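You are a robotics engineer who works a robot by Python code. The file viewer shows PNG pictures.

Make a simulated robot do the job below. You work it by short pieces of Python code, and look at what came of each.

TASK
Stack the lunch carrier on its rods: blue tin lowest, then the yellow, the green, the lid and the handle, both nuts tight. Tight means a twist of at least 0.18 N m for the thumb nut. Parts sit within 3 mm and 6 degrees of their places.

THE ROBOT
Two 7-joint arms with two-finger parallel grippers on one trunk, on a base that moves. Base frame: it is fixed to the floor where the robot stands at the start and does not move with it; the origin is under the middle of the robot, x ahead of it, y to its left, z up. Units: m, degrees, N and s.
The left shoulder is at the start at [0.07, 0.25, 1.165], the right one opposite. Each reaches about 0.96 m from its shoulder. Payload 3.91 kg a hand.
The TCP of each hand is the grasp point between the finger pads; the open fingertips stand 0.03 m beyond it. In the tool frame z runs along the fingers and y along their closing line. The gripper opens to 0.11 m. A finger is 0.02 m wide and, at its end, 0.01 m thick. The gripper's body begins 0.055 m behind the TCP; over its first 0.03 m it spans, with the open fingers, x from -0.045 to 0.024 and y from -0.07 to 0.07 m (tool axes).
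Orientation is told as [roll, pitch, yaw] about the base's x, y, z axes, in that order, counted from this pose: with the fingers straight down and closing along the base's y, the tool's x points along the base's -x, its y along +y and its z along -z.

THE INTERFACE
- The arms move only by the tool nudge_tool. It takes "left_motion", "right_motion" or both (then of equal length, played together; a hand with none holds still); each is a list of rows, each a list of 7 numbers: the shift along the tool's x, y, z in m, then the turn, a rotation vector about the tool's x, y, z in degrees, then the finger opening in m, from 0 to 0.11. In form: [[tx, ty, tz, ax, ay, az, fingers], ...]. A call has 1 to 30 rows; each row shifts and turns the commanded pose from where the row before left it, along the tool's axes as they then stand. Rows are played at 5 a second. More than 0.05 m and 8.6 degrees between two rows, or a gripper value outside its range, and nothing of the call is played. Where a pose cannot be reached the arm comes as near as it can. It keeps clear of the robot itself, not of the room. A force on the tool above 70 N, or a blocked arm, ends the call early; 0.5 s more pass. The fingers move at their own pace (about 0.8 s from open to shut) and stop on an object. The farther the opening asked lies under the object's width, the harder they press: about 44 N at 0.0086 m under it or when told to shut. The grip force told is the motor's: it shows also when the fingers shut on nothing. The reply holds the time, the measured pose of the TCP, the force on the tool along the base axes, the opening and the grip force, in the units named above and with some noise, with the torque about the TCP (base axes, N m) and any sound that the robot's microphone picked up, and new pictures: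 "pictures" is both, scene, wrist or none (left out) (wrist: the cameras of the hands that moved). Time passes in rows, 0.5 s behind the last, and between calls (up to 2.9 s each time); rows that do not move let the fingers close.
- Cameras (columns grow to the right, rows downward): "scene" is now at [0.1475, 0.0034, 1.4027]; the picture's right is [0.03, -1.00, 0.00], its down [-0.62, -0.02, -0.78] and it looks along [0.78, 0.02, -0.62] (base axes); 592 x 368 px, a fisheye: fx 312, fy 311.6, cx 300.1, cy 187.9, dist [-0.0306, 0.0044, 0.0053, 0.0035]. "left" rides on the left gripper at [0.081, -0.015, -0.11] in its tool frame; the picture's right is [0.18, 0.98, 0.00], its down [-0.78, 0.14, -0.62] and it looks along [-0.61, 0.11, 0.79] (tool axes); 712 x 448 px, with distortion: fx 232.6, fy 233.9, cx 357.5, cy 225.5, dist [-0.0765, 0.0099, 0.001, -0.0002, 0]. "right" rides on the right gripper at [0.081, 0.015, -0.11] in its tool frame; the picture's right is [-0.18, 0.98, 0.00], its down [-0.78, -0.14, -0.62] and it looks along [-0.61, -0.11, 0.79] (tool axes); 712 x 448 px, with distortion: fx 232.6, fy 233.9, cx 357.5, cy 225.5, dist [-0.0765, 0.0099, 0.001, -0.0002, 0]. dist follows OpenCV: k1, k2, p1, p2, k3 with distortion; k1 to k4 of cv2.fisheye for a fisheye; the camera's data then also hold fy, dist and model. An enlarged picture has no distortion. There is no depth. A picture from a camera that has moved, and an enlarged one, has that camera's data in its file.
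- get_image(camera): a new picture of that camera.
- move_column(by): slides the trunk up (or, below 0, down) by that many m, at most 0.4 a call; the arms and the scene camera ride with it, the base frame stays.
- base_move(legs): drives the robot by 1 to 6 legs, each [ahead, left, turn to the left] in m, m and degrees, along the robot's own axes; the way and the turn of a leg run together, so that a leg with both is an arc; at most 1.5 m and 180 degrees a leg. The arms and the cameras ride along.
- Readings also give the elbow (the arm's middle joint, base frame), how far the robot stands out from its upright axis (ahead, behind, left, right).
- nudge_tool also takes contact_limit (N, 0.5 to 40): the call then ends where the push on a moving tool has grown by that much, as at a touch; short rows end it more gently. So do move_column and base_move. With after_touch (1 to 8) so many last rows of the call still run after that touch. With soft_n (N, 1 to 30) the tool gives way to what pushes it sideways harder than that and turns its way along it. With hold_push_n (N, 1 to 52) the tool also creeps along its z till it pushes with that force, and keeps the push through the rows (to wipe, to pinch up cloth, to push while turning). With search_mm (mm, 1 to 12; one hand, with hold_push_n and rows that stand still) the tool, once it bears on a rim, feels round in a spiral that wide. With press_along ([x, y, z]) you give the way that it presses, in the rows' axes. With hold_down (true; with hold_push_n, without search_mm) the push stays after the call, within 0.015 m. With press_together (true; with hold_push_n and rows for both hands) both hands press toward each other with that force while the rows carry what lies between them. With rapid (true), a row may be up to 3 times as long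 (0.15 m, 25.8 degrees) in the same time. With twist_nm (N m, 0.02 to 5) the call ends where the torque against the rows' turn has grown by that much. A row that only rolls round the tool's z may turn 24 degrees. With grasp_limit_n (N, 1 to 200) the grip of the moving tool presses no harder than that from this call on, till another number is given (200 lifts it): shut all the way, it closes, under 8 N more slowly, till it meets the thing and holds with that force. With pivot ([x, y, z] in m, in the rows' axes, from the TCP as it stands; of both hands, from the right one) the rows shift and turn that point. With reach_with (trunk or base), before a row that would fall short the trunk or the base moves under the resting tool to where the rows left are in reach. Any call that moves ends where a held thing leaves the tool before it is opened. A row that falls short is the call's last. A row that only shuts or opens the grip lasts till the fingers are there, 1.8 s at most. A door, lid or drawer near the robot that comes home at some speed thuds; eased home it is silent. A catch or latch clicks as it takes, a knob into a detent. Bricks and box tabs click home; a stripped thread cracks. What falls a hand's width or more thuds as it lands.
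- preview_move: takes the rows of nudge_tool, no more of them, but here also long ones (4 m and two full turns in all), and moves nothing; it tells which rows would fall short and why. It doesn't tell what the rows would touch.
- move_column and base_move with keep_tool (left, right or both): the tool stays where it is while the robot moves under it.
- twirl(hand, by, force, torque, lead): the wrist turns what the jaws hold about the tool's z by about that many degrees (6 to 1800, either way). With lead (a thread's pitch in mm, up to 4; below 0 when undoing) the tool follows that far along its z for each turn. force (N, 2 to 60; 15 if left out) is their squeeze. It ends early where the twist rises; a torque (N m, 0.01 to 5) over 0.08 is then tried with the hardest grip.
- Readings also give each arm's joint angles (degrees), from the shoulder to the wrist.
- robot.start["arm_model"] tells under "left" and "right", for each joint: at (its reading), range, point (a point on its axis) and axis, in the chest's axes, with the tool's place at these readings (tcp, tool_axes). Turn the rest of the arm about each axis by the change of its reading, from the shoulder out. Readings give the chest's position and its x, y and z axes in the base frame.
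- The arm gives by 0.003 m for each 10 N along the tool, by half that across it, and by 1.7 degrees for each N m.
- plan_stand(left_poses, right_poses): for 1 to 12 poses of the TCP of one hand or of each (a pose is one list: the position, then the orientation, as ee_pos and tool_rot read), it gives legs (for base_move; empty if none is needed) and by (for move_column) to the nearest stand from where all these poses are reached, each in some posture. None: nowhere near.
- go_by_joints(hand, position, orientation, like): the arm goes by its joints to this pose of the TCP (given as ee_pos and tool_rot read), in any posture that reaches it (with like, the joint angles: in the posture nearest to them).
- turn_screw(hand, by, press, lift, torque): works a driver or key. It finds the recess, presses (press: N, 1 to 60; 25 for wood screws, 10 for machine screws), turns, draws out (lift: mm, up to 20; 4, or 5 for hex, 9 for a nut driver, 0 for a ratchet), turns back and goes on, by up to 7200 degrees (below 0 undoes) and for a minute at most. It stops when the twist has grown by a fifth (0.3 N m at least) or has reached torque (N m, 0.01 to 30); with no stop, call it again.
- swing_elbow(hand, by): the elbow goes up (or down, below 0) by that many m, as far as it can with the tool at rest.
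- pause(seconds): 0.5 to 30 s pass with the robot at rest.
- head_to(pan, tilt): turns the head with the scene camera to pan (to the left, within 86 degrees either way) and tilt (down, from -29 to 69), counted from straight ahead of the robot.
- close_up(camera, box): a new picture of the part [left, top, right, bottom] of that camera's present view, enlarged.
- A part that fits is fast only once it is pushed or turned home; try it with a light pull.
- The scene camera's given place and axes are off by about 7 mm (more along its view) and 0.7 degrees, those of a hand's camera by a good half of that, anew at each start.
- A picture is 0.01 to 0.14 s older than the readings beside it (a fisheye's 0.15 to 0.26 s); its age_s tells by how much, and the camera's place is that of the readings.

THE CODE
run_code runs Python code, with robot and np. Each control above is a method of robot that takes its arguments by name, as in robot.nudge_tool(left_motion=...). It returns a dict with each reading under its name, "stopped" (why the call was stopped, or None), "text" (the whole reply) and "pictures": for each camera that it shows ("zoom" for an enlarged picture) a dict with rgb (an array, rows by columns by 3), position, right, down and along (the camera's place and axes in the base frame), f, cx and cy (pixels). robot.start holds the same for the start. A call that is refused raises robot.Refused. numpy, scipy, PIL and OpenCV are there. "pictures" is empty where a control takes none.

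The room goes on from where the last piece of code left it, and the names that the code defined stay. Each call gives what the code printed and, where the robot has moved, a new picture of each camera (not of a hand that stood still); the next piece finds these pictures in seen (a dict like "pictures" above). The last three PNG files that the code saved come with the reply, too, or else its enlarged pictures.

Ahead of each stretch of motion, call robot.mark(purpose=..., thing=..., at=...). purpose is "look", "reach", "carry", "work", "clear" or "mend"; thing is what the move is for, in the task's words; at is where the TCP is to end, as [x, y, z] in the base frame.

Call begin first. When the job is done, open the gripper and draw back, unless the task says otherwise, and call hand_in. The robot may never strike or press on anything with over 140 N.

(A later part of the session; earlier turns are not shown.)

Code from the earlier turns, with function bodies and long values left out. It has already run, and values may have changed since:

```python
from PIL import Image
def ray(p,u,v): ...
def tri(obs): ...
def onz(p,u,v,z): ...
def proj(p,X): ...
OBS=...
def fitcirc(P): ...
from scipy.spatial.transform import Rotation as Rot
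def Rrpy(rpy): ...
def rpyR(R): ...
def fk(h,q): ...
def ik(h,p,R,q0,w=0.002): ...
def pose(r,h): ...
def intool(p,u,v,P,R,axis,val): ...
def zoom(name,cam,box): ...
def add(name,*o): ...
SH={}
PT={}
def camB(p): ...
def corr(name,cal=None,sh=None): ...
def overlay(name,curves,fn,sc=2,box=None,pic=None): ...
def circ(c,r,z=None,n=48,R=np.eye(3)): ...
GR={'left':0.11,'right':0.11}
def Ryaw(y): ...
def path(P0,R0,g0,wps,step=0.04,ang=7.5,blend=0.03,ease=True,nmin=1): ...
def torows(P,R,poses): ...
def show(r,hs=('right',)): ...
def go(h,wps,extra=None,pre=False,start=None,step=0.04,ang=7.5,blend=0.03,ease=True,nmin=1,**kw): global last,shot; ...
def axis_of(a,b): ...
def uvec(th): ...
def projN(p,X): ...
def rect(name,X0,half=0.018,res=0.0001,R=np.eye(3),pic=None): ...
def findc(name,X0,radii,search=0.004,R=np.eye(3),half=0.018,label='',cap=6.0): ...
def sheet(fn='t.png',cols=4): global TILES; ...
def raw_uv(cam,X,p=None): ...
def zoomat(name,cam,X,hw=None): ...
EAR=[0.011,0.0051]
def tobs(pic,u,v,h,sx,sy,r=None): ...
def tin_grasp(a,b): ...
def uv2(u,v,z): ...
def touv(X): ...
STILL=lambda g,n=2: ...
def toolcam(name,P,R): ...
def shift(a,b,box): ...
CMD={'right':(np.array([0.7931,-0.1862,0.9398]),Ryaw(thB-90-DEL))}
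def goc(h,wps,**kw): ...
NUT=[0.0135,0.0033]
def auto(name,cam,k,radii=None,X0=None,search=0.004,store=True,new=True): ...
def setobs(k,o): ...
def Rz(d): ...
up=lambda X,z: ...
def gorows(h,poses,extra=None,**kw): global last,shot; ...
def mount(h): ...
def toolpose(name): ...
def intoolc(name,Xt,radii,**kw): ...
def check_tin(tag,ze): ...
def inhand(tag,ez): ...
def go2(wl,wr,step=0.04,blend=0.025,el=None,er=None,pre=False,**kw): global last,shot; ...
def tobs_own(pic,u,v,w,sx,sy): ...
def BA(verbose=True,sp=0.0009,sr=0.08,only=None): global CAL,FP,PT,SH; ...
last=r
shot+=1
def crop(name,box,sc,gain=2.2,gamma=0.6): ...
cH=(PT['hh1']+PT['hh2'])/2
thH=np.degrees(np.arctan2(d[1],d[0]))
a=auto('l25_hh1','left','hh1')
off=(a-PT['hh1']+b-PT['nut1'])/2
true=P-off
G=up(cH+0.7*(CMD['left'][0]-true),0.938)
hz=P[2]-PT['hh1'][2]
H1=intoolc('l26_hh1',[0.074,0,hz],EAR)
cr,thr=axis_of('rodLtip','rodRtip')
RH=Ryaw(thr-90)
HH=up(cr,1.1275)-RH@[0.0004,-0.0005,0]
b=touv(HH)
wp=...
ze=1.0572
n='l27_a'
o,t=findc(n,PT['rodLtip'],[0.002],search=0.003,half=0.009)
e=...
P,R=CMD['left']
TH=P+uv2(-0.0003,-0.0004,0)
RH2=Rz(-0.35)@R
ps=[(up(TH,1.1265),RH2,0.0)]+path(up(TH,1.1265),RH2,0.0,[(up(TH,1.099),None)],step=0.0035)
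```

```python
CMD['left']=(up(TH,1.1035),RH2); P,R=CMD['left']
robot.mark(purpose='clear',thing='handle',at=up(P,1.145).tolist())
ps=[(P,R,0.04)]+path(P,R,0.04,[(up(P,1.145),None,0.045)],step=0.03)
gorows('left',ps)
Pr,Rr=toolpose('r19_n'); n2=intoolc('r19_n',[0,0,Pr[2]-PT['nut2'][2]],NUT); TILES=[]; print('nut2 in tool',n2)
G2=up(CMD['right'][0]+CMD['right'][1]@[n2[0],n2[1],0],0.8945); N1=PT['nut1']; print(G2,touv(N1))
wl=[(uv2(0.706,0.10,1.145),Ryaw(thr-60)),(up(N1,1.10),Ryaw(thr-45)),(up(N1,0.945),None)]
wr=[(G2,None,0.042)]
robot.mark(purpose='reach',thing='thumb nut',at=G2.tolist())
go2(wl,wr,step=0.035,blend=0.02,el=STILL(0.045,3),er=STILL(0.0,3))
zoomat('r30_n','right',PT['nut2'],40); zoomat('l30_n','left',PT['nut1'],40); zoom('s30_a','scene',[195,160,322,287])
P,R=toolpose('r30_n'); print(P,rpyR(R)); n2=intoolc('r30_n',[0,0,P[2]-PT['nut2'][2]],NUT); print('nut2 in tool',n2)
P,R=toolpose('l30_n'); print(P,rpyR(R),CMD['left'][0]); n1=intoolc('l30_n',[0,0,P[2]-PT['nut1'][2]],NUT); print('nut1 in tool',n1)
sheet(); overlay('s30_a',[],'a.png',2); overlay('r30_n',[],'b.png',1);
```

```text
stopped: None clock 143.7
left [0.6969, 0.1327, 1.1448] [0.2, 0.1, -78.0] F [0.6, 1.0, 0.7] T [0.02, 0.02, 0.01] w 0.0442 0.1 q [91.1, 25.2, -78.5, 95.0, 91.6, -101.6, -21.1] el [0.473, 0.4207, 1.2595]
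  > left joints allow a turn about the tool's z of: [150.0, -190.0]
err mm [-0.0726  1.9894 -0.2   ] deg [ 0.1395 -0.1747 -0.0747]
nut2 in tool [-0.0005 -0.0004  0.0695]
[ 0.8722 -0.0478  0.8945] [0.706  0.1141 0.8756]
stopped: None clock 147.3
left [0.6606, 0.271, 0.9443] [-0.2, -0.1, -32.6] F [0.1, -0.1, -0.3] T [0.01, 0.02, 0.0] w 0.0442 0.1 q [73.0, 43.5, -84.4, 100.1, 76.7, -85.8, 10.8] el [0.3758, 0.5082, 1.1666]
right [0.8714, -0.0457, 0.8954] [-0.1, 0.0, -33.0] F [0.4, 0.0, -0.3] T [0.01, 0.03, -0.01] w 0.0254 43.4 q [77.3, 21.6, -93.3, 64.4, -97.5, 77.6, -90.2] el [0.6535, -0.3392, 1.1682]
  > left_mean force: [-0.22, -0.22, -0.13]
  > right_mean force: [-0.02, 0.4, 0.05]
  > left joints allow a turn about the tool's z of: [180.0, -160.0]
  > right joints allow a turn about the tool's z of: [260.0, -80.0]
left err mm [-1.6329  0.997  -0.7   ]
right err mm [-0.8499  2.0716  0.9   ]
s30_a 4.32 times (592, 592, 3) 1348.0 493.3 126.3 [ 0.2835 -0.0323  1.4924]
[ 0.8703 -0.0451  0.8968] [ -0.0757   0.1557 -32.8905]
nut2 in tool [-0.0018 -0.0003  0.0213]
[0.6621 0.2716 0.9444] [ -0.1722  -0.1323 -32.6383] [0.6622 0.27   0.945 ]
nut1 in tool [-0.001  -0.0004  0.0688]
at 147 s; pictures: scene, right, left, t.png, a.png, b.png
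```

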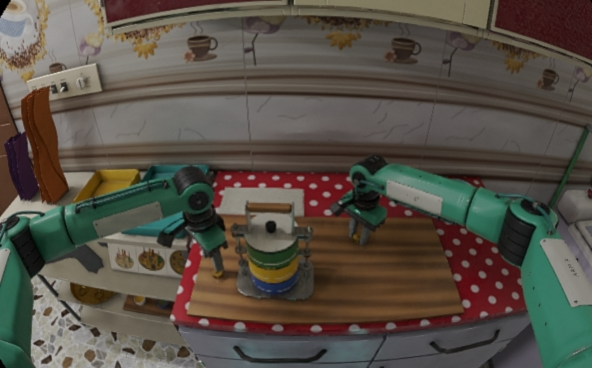

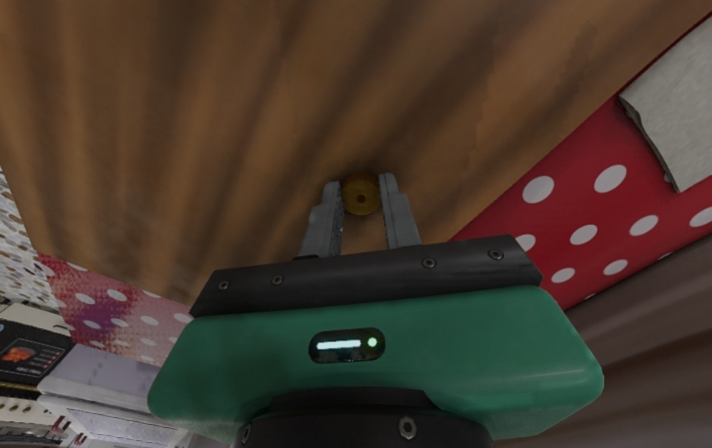

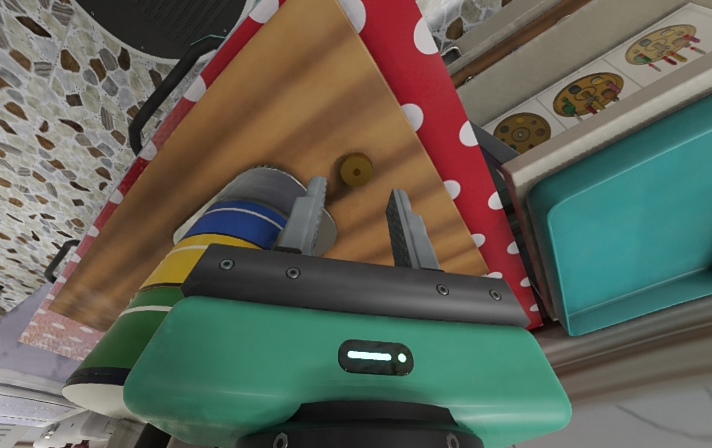

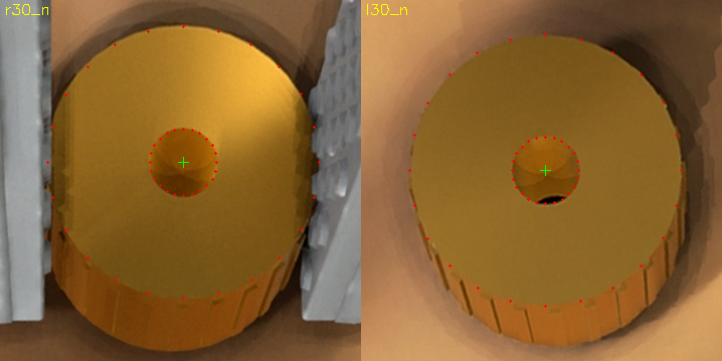

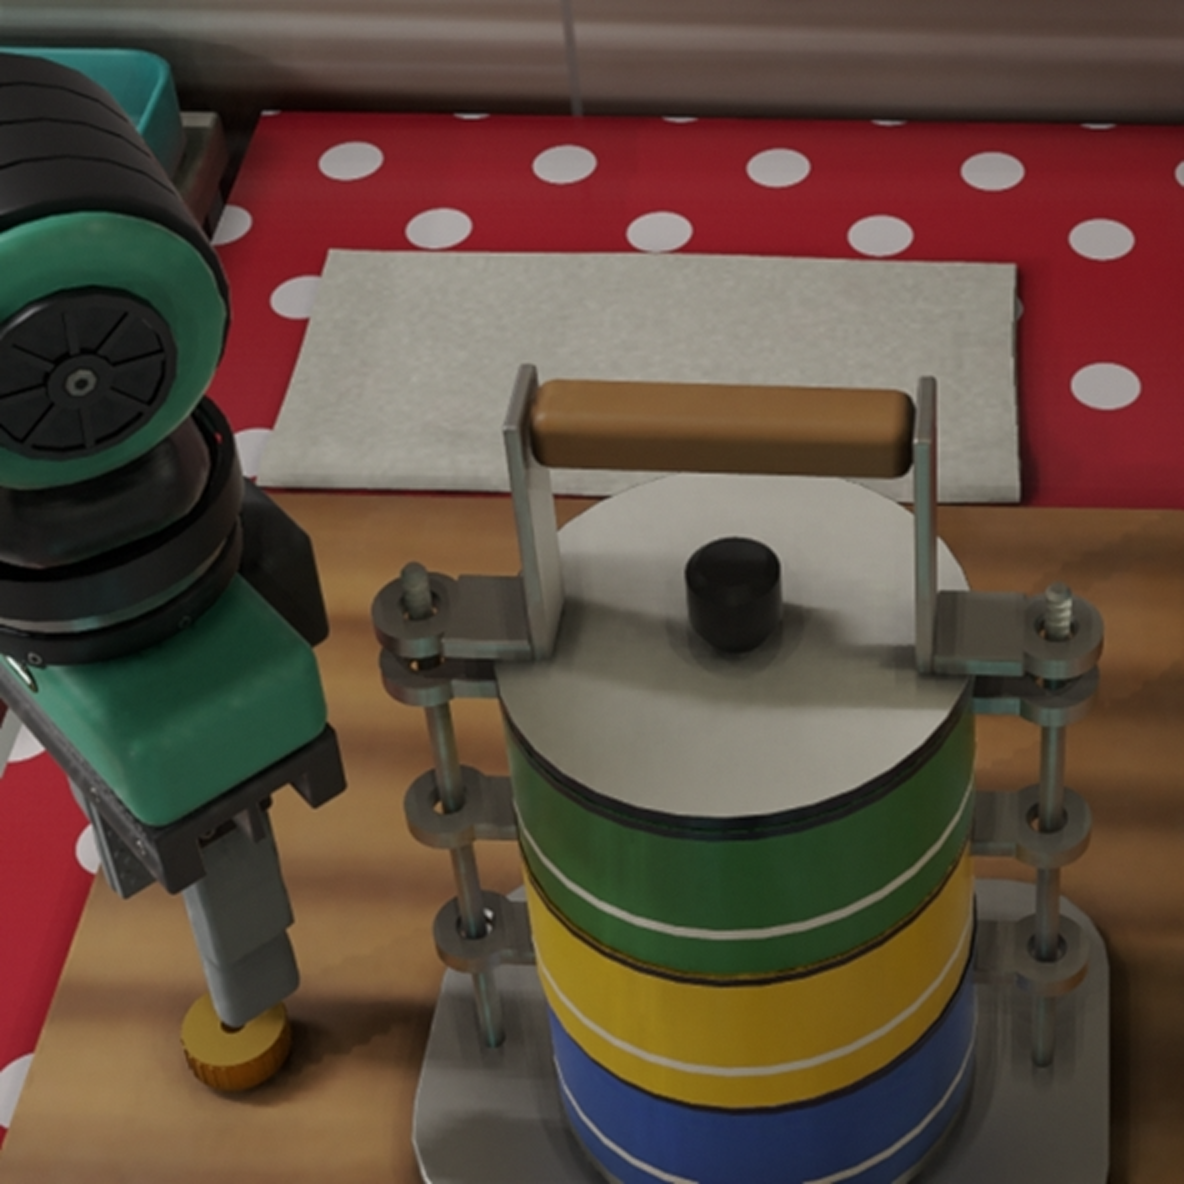

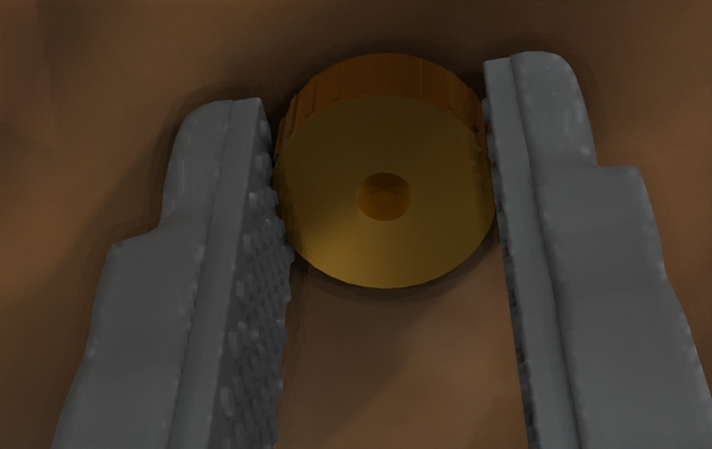

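```python
P,R=CMD['right']; RR=PT['rodRtip']
HN=up(RR,1.084)-R@[-0.001,-0.0003,0]+[0.0007,-0.0014,0]
wp=[(up(P,0.97),None),(uv2(0.77,-0.165,1.10),None),(up(HN,1.10),None),(HN,None)]
robot.mark(purpose='carry',thing='thumb nut',at=up(HN,1.077).tolist())
goc('right',wp,step=0.035,blend=0.012,extra=STILL(0.0,2))
zoomat('r31_n','right',up(RR,1.05),42); zoomat('s31_n','scene',up(RR,1.05),40)
P,R=toolpose('r31_n'); print(P,rpyR(R))
Image.fromarray(crop('r31_n',[0,0,712,449],2,1.3,0.7)).save('a.png'); Image.fromarray(crop('s31_n',[150,130,450,430],3,1.3,0.7)).save('b.png')
```

```text
stopped: None clock 150.8
right [0.7141, 0.0592, 1.0863] [-0.1, 0.0, -33.0] F [0.3, 0.3, -0.1] T [0.01, -0.01, -0.03] w 0.0254 43.9 q [91.1, 17.7, -86.8, 90.8, -89.0, 93.5, -60.8] el [0.6636, -0.3114, 1.2564]
  > left_mean force: [0.26, 0.01, 0.04]
  > right_mean force: [0.34, -0.06, -0.46]
  > right joints allow a turn about the tool's z of: [230.0, -110.0]
err mm [1.559  0.6278 2.3   ] deg [-0.0841  0.0541 -0.4532]
[0.712  0.0591 1.0872] [ -0.1884   0.1203 -32.8264]
at 151 s; pictures: scene, right, a.png, b.png
```

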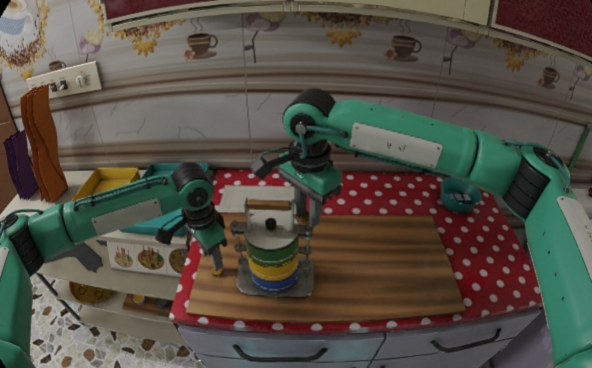

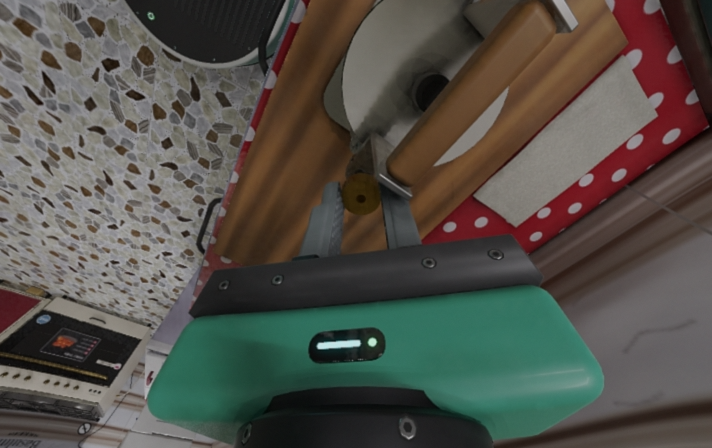

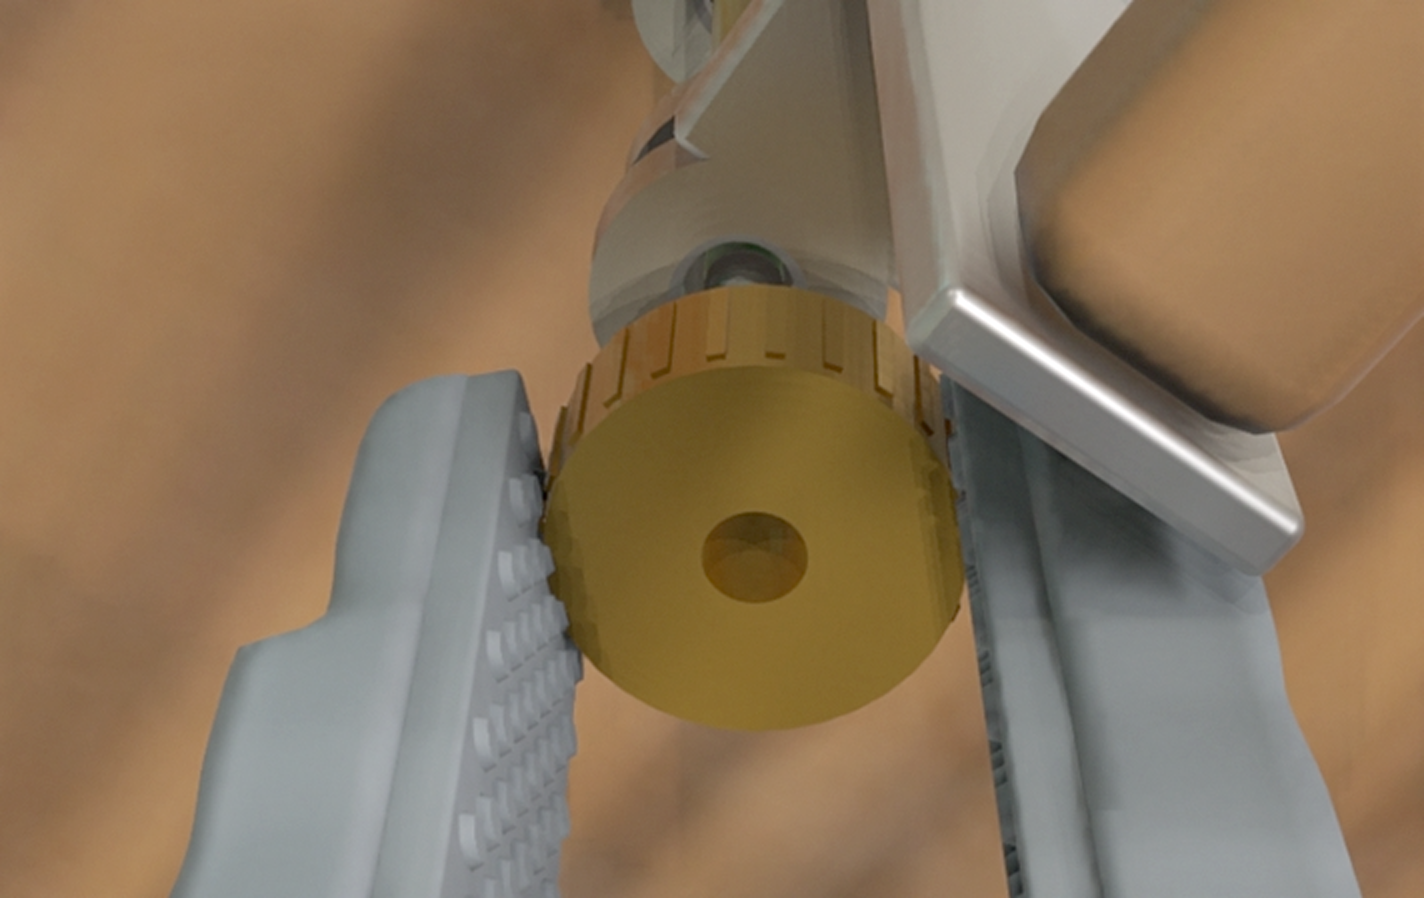

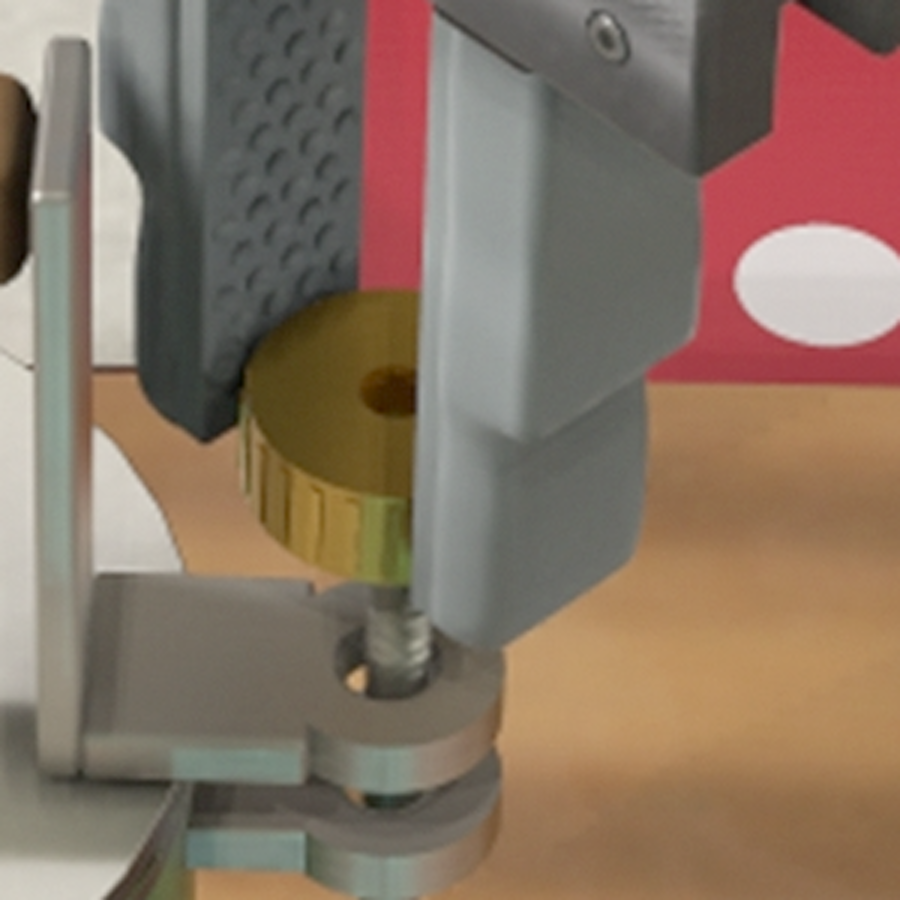

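```python
SH[('scene',shot)]=SH[('scene',21)].copy(); SH[('scene',30)]=SH[('scene',21)].copy()
zoomat('s31_L','scene',PT['rodLtip']); zoomat('r31_k','right',up(cr,1.049),40); zoom('s31_a','scene',[232,195,318,285])
for n,k in (('s31_L','rodLtip'),('s30_a','rodLtip'),('s30_a','rodRtip')):
    o,X=findc(n,PT[k],[0.002],search=0.0012,half=0.009,label=k); print(n,k,1000*(X-PT[k])); add(k,o)
auto('s31_nut2x','scene','nut1') if False else None
PT['hR']=up(RR,1.0335); PT['n31']=up(RR,1.066); PT['knob2']=up(cr,1.0495); PT['hL']=up(PT['rodLtip'],1.0335)
for n in ('s30_a','s31_n','r31_n'): auto(n,None,'hR',new=False,search=0.003)
for n in ('s30_a','s31_L'): auto(n,None,'hL',new=False,search=0.003)
for n in ('s31_n','r31_n'): auto(n,None,'n31',radii=NUT,new=False,search=0.003)
for n in ('s30_a','s31_a','r31_k'): auto(n,None,'knob2',radii=[0.0078],new=False,search=0.003)
sheet(cols=5)
```

```text
s31_a 6.19 times (592, 592, 3) 1931.6 461.1 -44.2 [ 0.2831 -0.0318  1.4846]
s31_L rodLtip [0.1 0.3 0. ]
s30_a rodLtip [0.2 0.2 0. ]
s30_a rodRtip [0.4 0.3 0. ]
hR s30_a [0.7 0.5 0. ]
hR s31_n [-1.   0.8  0. ]
hR r31_n [-1.6 -1.1  0. ]
hL s30_a [0.7 0.5 0. ]
hL s31_L [0.6 1.4 0. ]
n31 s31_n [1.  1.6 0. ]
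n31 r31_n [ 0.8 -1.3  0. ]
knob2 s30_a [2.1 1.2 0. ]
knob2 s31_a [1.9 1.3 0. ]
knob2 r31_k [0.9 0.  0. ]
at 151 s; pictures: t.png
```

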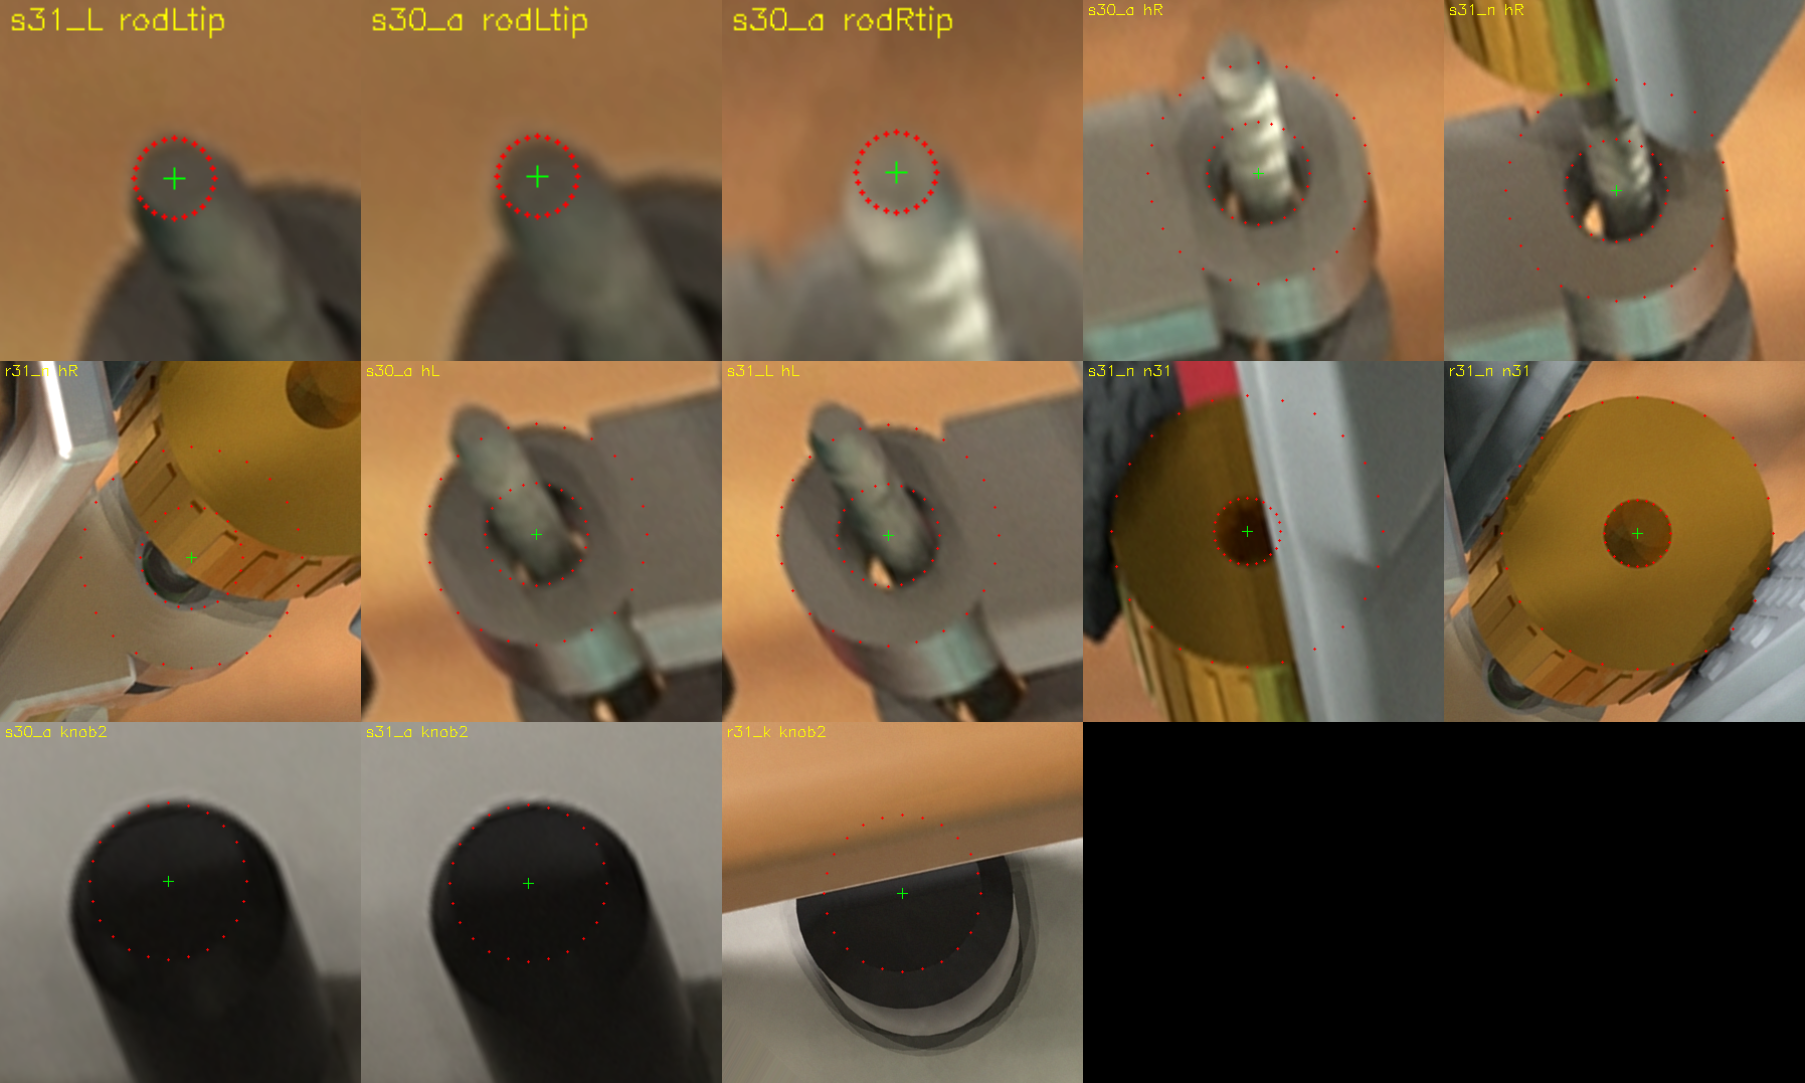

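```python
P,R=toolpose('r31_n'); p=corr('r31_n')
for uv in ((1260,577),(910,347),(953,288),(1304,527)):
    X=intool(p,uv[0]/2,uv[1]/2,P,R,2,P[2]-1.0995); print(X,1000*touv(P+R@X-RR))
print('finger side',[intool(p,u/2,v/2,P,R,0,0.01) for u,v in ((1265,590),(1330,800),(238,648),(190,850),(330,610))])
zoom('r31_z','right',[385,175,425,215]); zoom('s31_z','scene',[290,190,325,235])
Image.fromarray(crop('r31_z',[0,0,712,449],2,2.0,0.7)).save('a.png')
for k in ('hR','hL'): OBS[k]=[o for o in OBS[k] if o[0]!='s30_a']
a=[o for o in OBS['hR']]; b=OBS['n31']; c=OBS['knob2'][1:]
for nm,o in (('hR',a),('nut',b),('knob',c)):
    X,e=tri([(corr(n),u,v) for n,u,v in o]); print(nm,X,e,1000*touv(X-RR))
```

```text
[ 0.0132  0.0269 -0.0123] [ 9.6616 28.2667 53.1483]
[ 0.0282  0.0118 -0.0123] [-11.6262  28.5154  53.2294]
[ 0.0308  0.0141 -0.0123] [-11.7772  31.912   53.2273]
[ 0.0157  0.0291 -0.0123] [ 9.5133 31.5454 53.1463]
finger side [array([ 0.01  ,  0.0276, -0.0087]), array([ 0.01  ,  0.0276, -0.0262]), array([ 0.01  , -0.0275,  0.0002]), array([ 0.01  , -0.0269, -0.0181]), array([ 0.01  , -0.0225,  0.0028])]
r31_z 11.14 times (449, 712, 3) 2590.4 -177.3 565.4 [0.6525 0.1158 1.1973]
s31_z 7.08 times (592, 592, 3) 2208.4 242.5 119.7 [ 0.2831 -0.0318  1.4846]
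hR [0.7098 0.0592 1.0358] [np.float64(0.5), np.float64(0.5)] [ -2.6826   0.6753 -10.4492]
nut [0.7113 0.0598 1.069 ] [np.float64(0.8), np.float64(0.8)] [-1.085   0.8356 22.7572]
knob [0.6968 0.1316 1.0515] [np.float64(0.4), np.float64(0.4)] [ 0.9292 74.1196  5.191 ]
at 151 s; pictures: a.png
```

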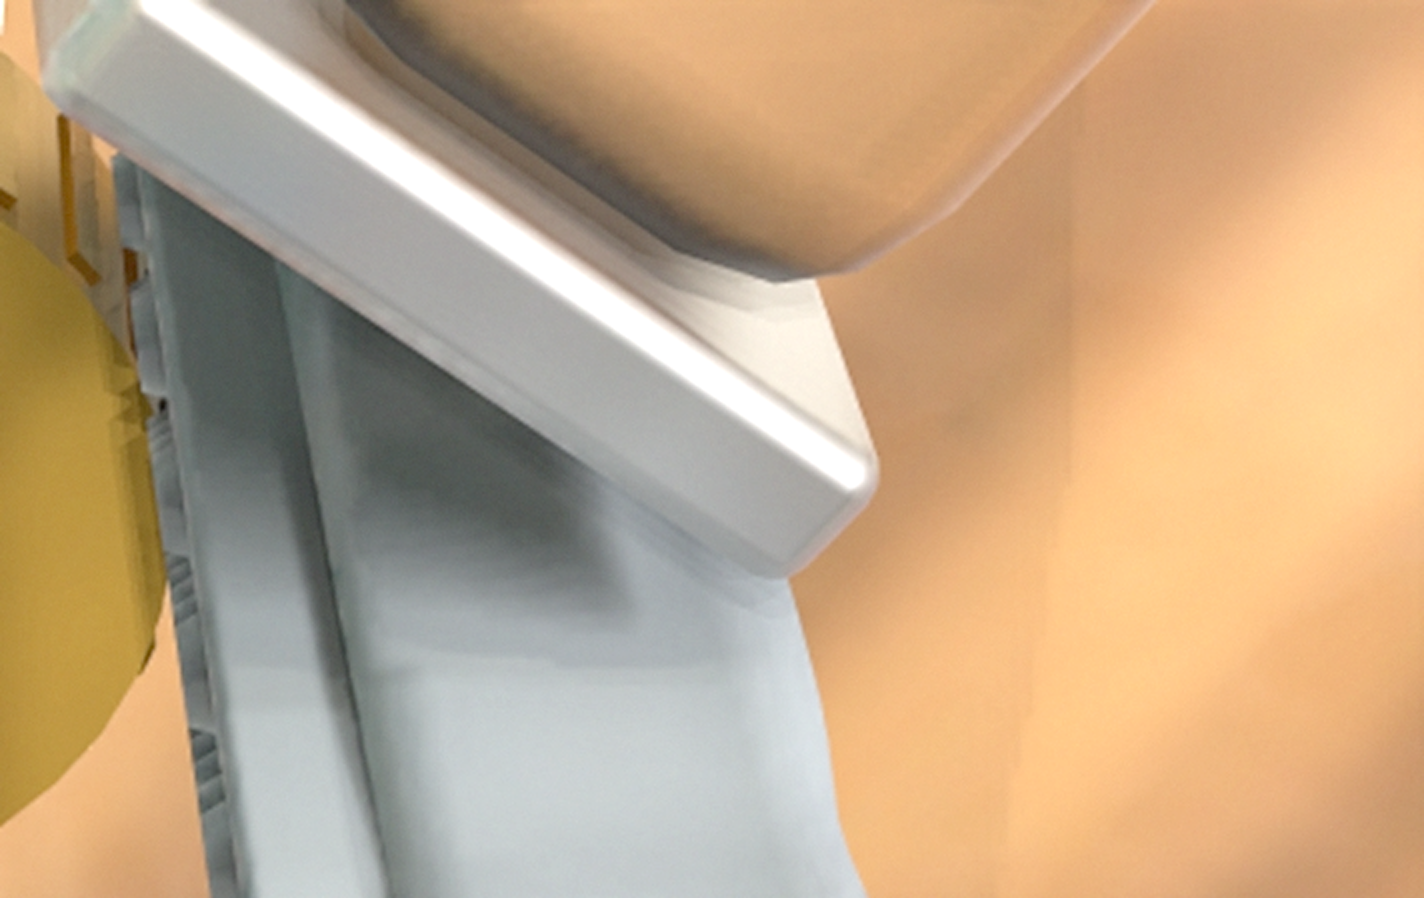

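```python
P,R=CMD['right']; nt=np.array([-0.001,-0.0003,0])
AX=P+R@nt+uv2(-0.0005,-0.001,0)   # commanded place of the nut's axis
R1=Ryaw(thr-50); T=AX-R1@nt
ps=[(up(T,1.083),R1,0.0)]+path(up(T,1.083),R1,0.0,[(up(T,1.068),None)],step=0.0012)
gorows('right',ps,contact_limit=3.0)
def look_nut(tag,h,rod,z):
    zoomat(h[0]+tag+'_n',h,up(rod,1.05),42); zoomat('s'+tag+'_n','scene',up(rod,1.05),40); SH[('scene',shot)]=SH[('scene',21)].copy()
    P,R=toolpose(h[0]+tag+'_n'); print('tool',P,rpyR(R))
    _,X=findc(h[0]+tag+'_n',up(rod,z),NUT,search=0.004); print('hand: nut-rod',1000*touv(X-rod),'in tool',1000*R.T@(X-P))
    _,X=findc('s'+tag+'_n',up(rod,z),NUT,search=0.004); print('scene: nut-rod',1000*touv(X-rod))
    sheet()
    Image.fromarray(np.hstack([crop(h[0]+tag+'_n',[130,0,580,449],2,1.3,0.7)[:897],crop('s'+tag+'_n',[150,130,450,429],3,1.3,0.7)])).save('a.png')
look_nut('32','right',RR,pose(last,'right')[0][2]-0.0195)
```

```text
stopped: stopped in row 9 (right hand): the force on the tool changed by as much as was asked; the commanded pose now lies on the row's line, as far along as the tool got clock 153.2
right [0.7125, 0.0596, 1.0786] [-0.2, 0.1, -37.9] F [0.0, -1.0, -0.2] T [-0.03, 0.01, 0.0] w 0.0254 43.9 q [90.6, 17.7, -87.1, 90.8, -89.5, 93.0, -56.0] el [0.665, -0.3088, 1.2529]
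  > right joints allow a turn about the tool's z of: [230.0, -110.0]
  > stopped in row 9 (right hand): the force on the tool changed by as much as was asked; the commanded pose now lies on the row's line, as far along as the tool got
err mm [ 0.1493  2.0579 10.6   ] deg [-0.097   0.2015 -0.3244]
tool [0.7124 0.0596 1.0795] [ -0.1586   0.1327 -37.8312]
hand: nut-rod [ 0.5696 -0.6447 12.8091] in tool [-1.2629 -0.1477 20.3523]
scene: nut-rod [ 0.2023 -0.4572 12.8091]
at 153 s; pictures: scene, right, t.png, a.png
```

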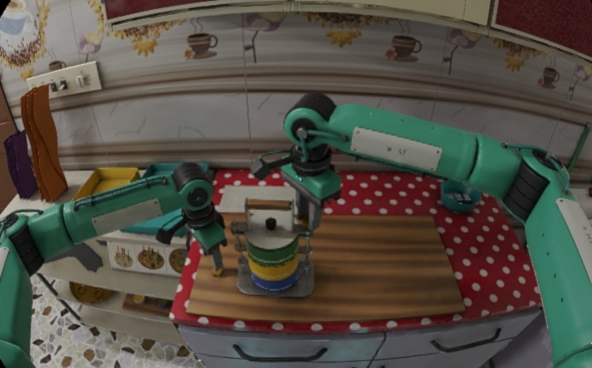

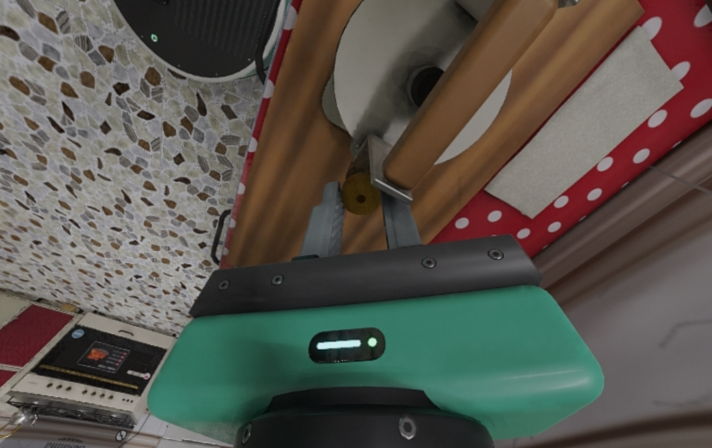

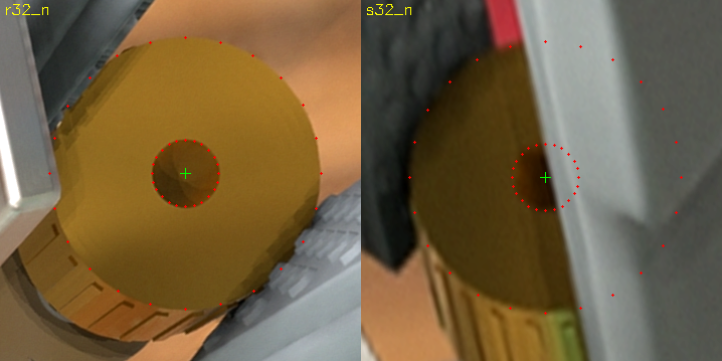

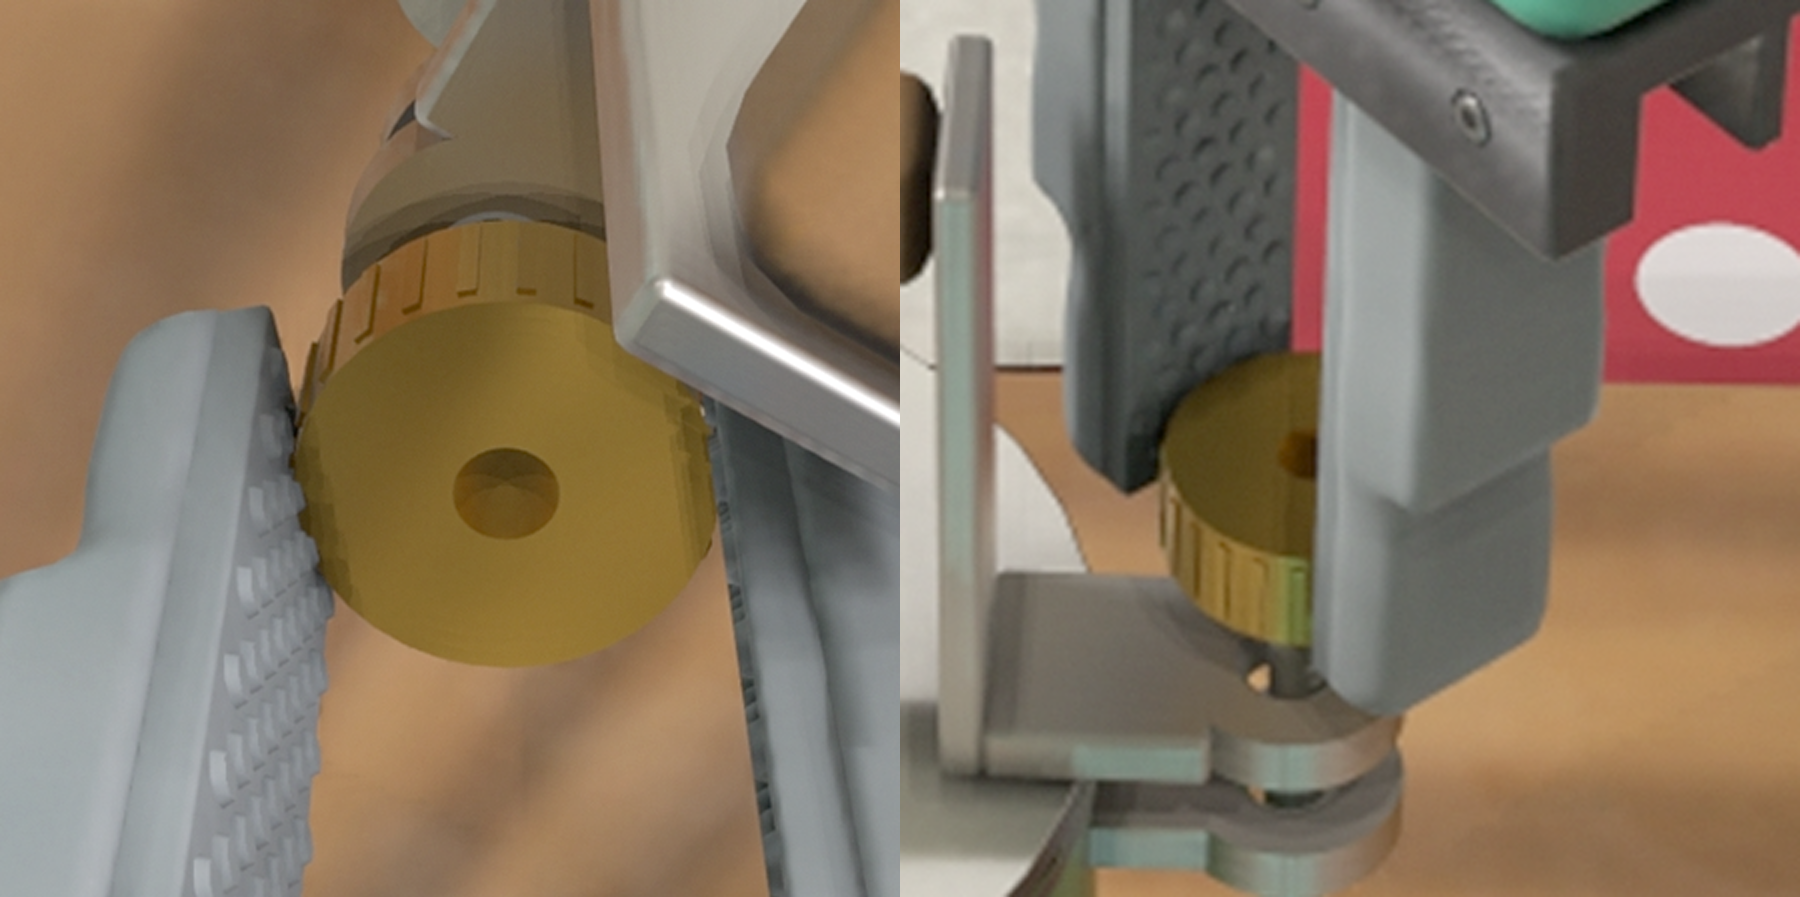

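```python
CMD['right']=(up(T,1.0762),R1); nt=np.array([-0.0012,-0.0002,0]); AX=T+R1@nt
robot.mark(purpose='work',thing='thumb nut',at=up(AX,1.065).tolist())
ps=[(up(T,1.0762),R1,0.0)]*2+[(up(AX-Ryaw(thr-50-a)@nt,1.0762),Ryaw(thr-50-a),0.0) for a in np.linspace(8.2,82,10)]
gorows('right',ps,extra=STILL(0.0,2),hold_push_n=4.0)
look_nut('33','right',RR,pose(last,'right')[0][2]-0.0195)
```

```text
stopped: None clock 156.1
right [0.7135, 0.0598, 1.0704] [-0.5, 0.1, -119.9] F [-2.3, 0.9, 3.2] T [-0.04, 0.2, 0.0] w 0.0259 44.5 q [89.6, 17.9, -86.9, 90.7, -90.2, 92.5, 25.7] el [0.663, -0.3118, 1.2473]
  > left_mean force: [-0.17, -0.32, -0.05]
  > right_mean force: [-3.3, 1.63, 4.92]
  > right joints allow a turn about the tool's z of: [140.0, -190.0]
err mm [-0.446   2.2033 -5.8   ] deg [ 0.3348  0.3846 -0.3241]
tool [0.7137 0.0609 1.0711] [  -0.4499    0.2685 -119.805 ]
hand: nut-rod [0.7346 0.9593 4.6091] in tool [-1.0242 -0.1246 20.2399]
scene: nut-rod [ 1.1243 -0.4648  4.6091]
at 156 s; pictures: scene, right, t.png, a.png
```

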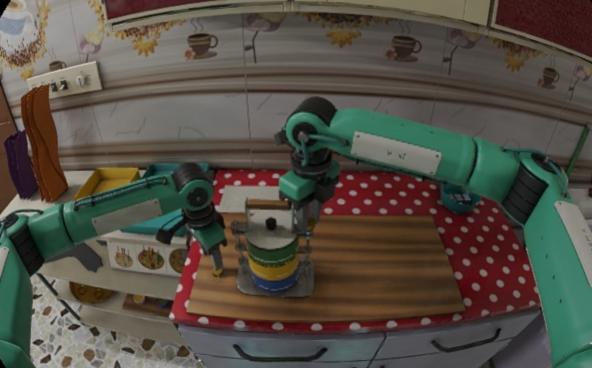

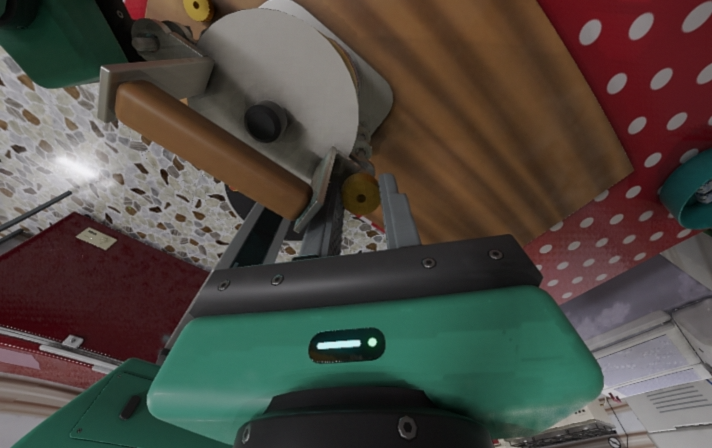

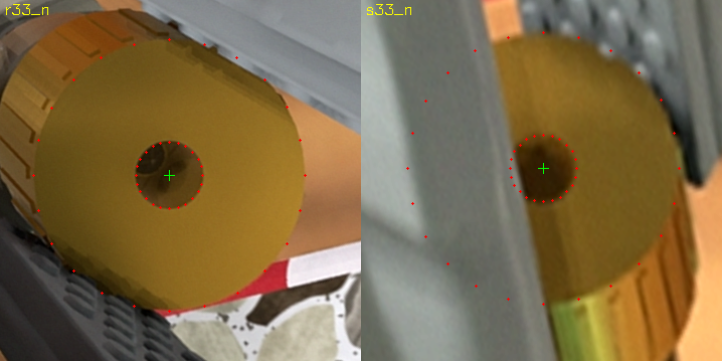

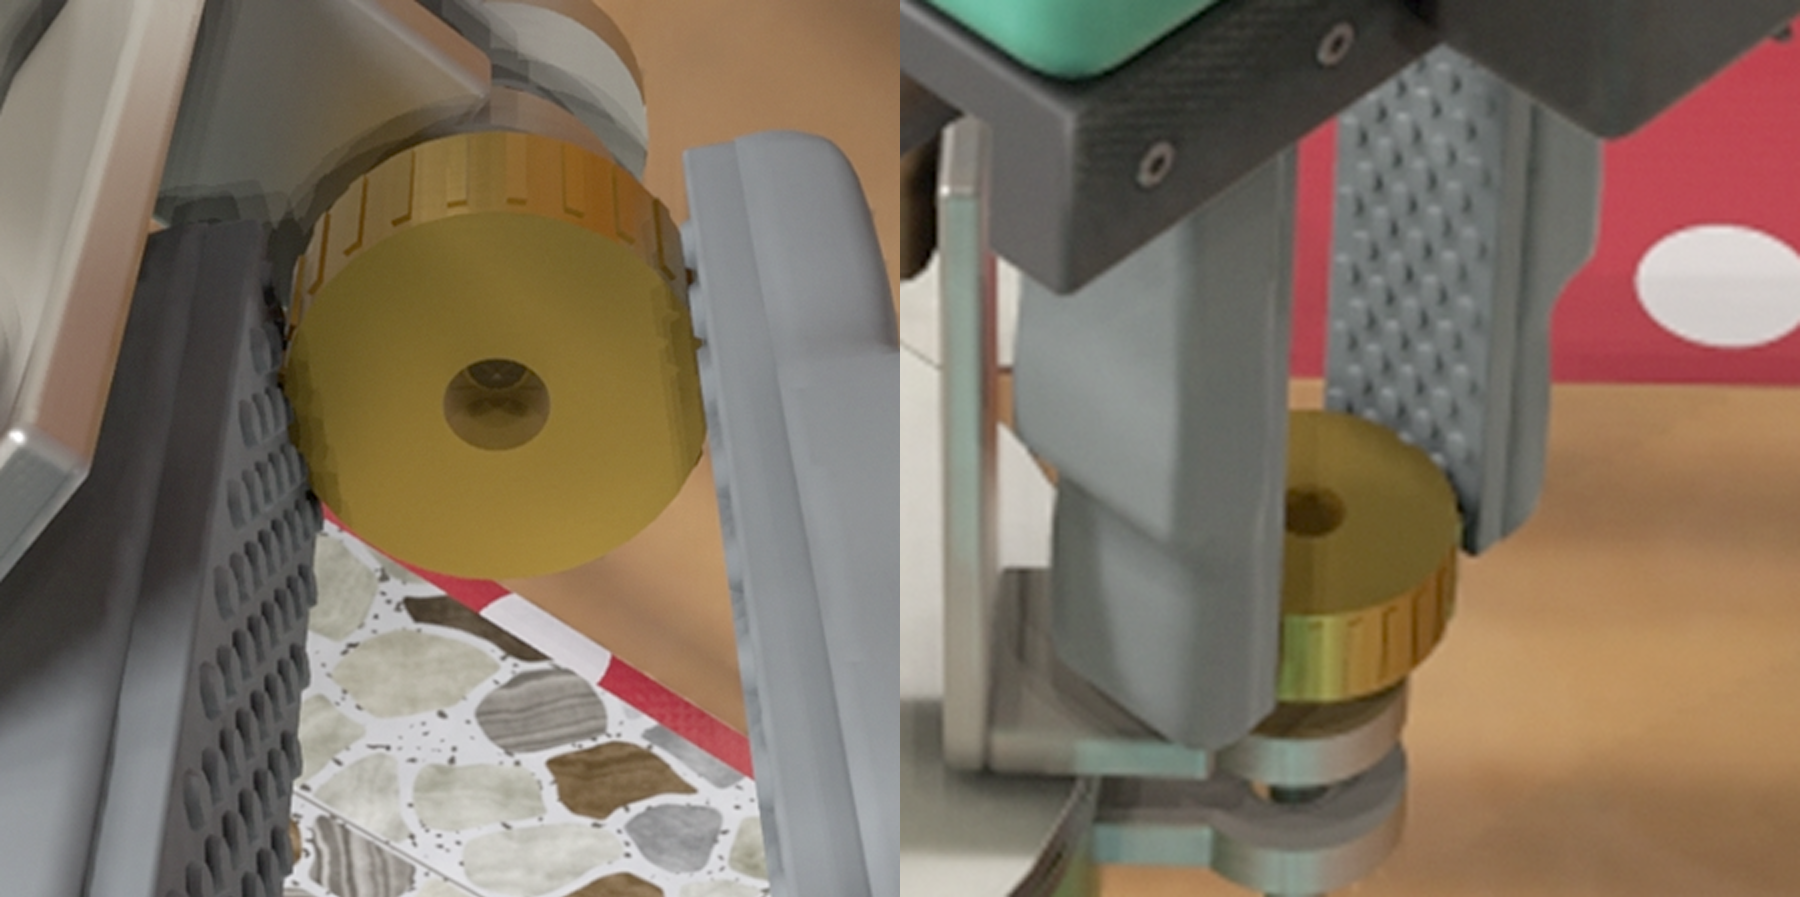

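```python
SW=82.0
def cycle_rows(dz_open=0.0,shift=(0,0,0),adv=0.0003,gopen=0.033,gshut=0.022,n=4,sw=SW,back=None):
    back=sw if back is None else back
    rows=[[0,0,0,0,0,0,gopen]]
    s=np.array(shift,float)+[0,0,-dz_open]
    for i in range(4):
        rows.append([*(s if i==0 else (0,0,0)),0,0,-back/4,gopen])
    rows+=[[0,0,0,0,0,0,gopen],[0,0,0,0,0,0,gshut]]
    rows+=[[0,0,adv/n,0,0,sw/n,gshut]]*n+[[0,0,0,0,0,0,gshut]]
    return [[float(x) for x in r_] for r_ in rows]
def play(h,rows,**kw):
    global last,shot
    r=robot.nudge_tool(**{h+'_motion':rows},**kw); last=r; shot+=1; GR[h]=rows[-1][6]; show(r,(h,))
    P,R=CMD[h]
    for w in rows: P=P+R@np.array(w[:3]); R=R@Rot.from_rotvec(np.radians(w[3:6])).as_matrix()
    CMD[h]=(P,R)
    return r
P,R=CMD['right']; CMD['right']=(up(P,1.0667),R)
AXR=AX+[-0.0005,0.00025,0]
sh_=R.T@up(AXR-P,0); print(sh_)
rows=cycle_rows(dz_open=0.0015,shift=sh_)+cycle_rows()+STILL(0.022,2)
play('right',rows,twist_nm=0.12)
look_nut('34','right',RR,1.0505)
```

```text
[-0.0012 -0.0008  0.    ]
Traceback (most recent call last):
  File "code68", line 23, in <module>
    play('right',rows,twist_nm=0.12)
    ~~~~^^^^^^^^^^^^^^^^^^^^^^^^^^^^
  File "code68", line 14, in play
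    r=robot.nudge_tool(**{h+'_motion':rows},**kw); last=r; shot+=1; GR[h]=rows[-1][6]; show(r,(h,))
Refused: row 2 steps farther than a row can; nothing moved
at 156 s; pictures: scene
```

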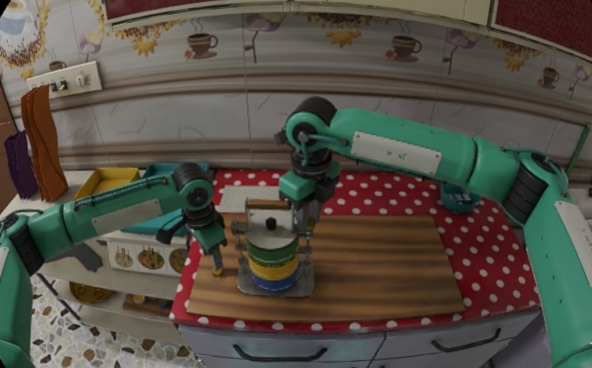

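```python
def cycle_rows(dz_open=0.0,shift=(0,0,0),adv=0.0003,gopen=0.033,gshut=0.022,n=4,sw=SW,back=None):
    back=sw if back is None else back
    s=np.array(shift,float)+[0,0,-dz_open]
    rows=[[0,0,0,0,0,0,gopen]]
    if np.linalg.norm(s)>0: rows.append([*s,0,0,0,gopen])
    rows+=[[0,0,0,0,0,-back/4,gopen]]*4
    rows+=[[0,0,0,0,0,0,gopen],[0,0,0,0,0,0,gshut]]
    rows+=[[0,0,0,0,0,sw/n,gshut]]*n+[[0,0,adv,0,0,0,gshut]]
    return [[float(x) for x in r_] for r_ in rows]
rows=cycle_rows(dz_open=0.0015,shift=sh_)+cycle_rows()+STILL(0.022,2)
play('right',rows,twist_nm=0.12)
look_nut('34','right',RR,1.0505)
```

```text
stopped: None clock 163.0
right [0.7133, 0.0587, 1.0712] [-0.4, 0.0, -119.8] F [-1.5, 0.4, 0.3] T [-0.02, 0.01, -0.07] w 0.0252 16.7 q [89.0, 17.9, -86.4, 90.9, -90.8, 93.1, 25.8] el [0.6647, -0.3096, 1.2398]
  > left_mean force: [0.2, -0.03, 0.02]
  > right_mean force: [-1.26, -0.08, -0.34]
  > right joints allow a turn about the tool's z of: [140.0, -190.0]
tool [0.7132 0.0598 1.0709] [  -0.3561    0.0112 -119.7789]
hand: nut-rod [0.6896 0.7645 4.2091] in tool [ 0.1638 -0.1384 20.3808]
scene: nut-rod [ 1.4391 -0.4349  4.2091]
at 163 s; pictures: scene, t.png, a.png
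```

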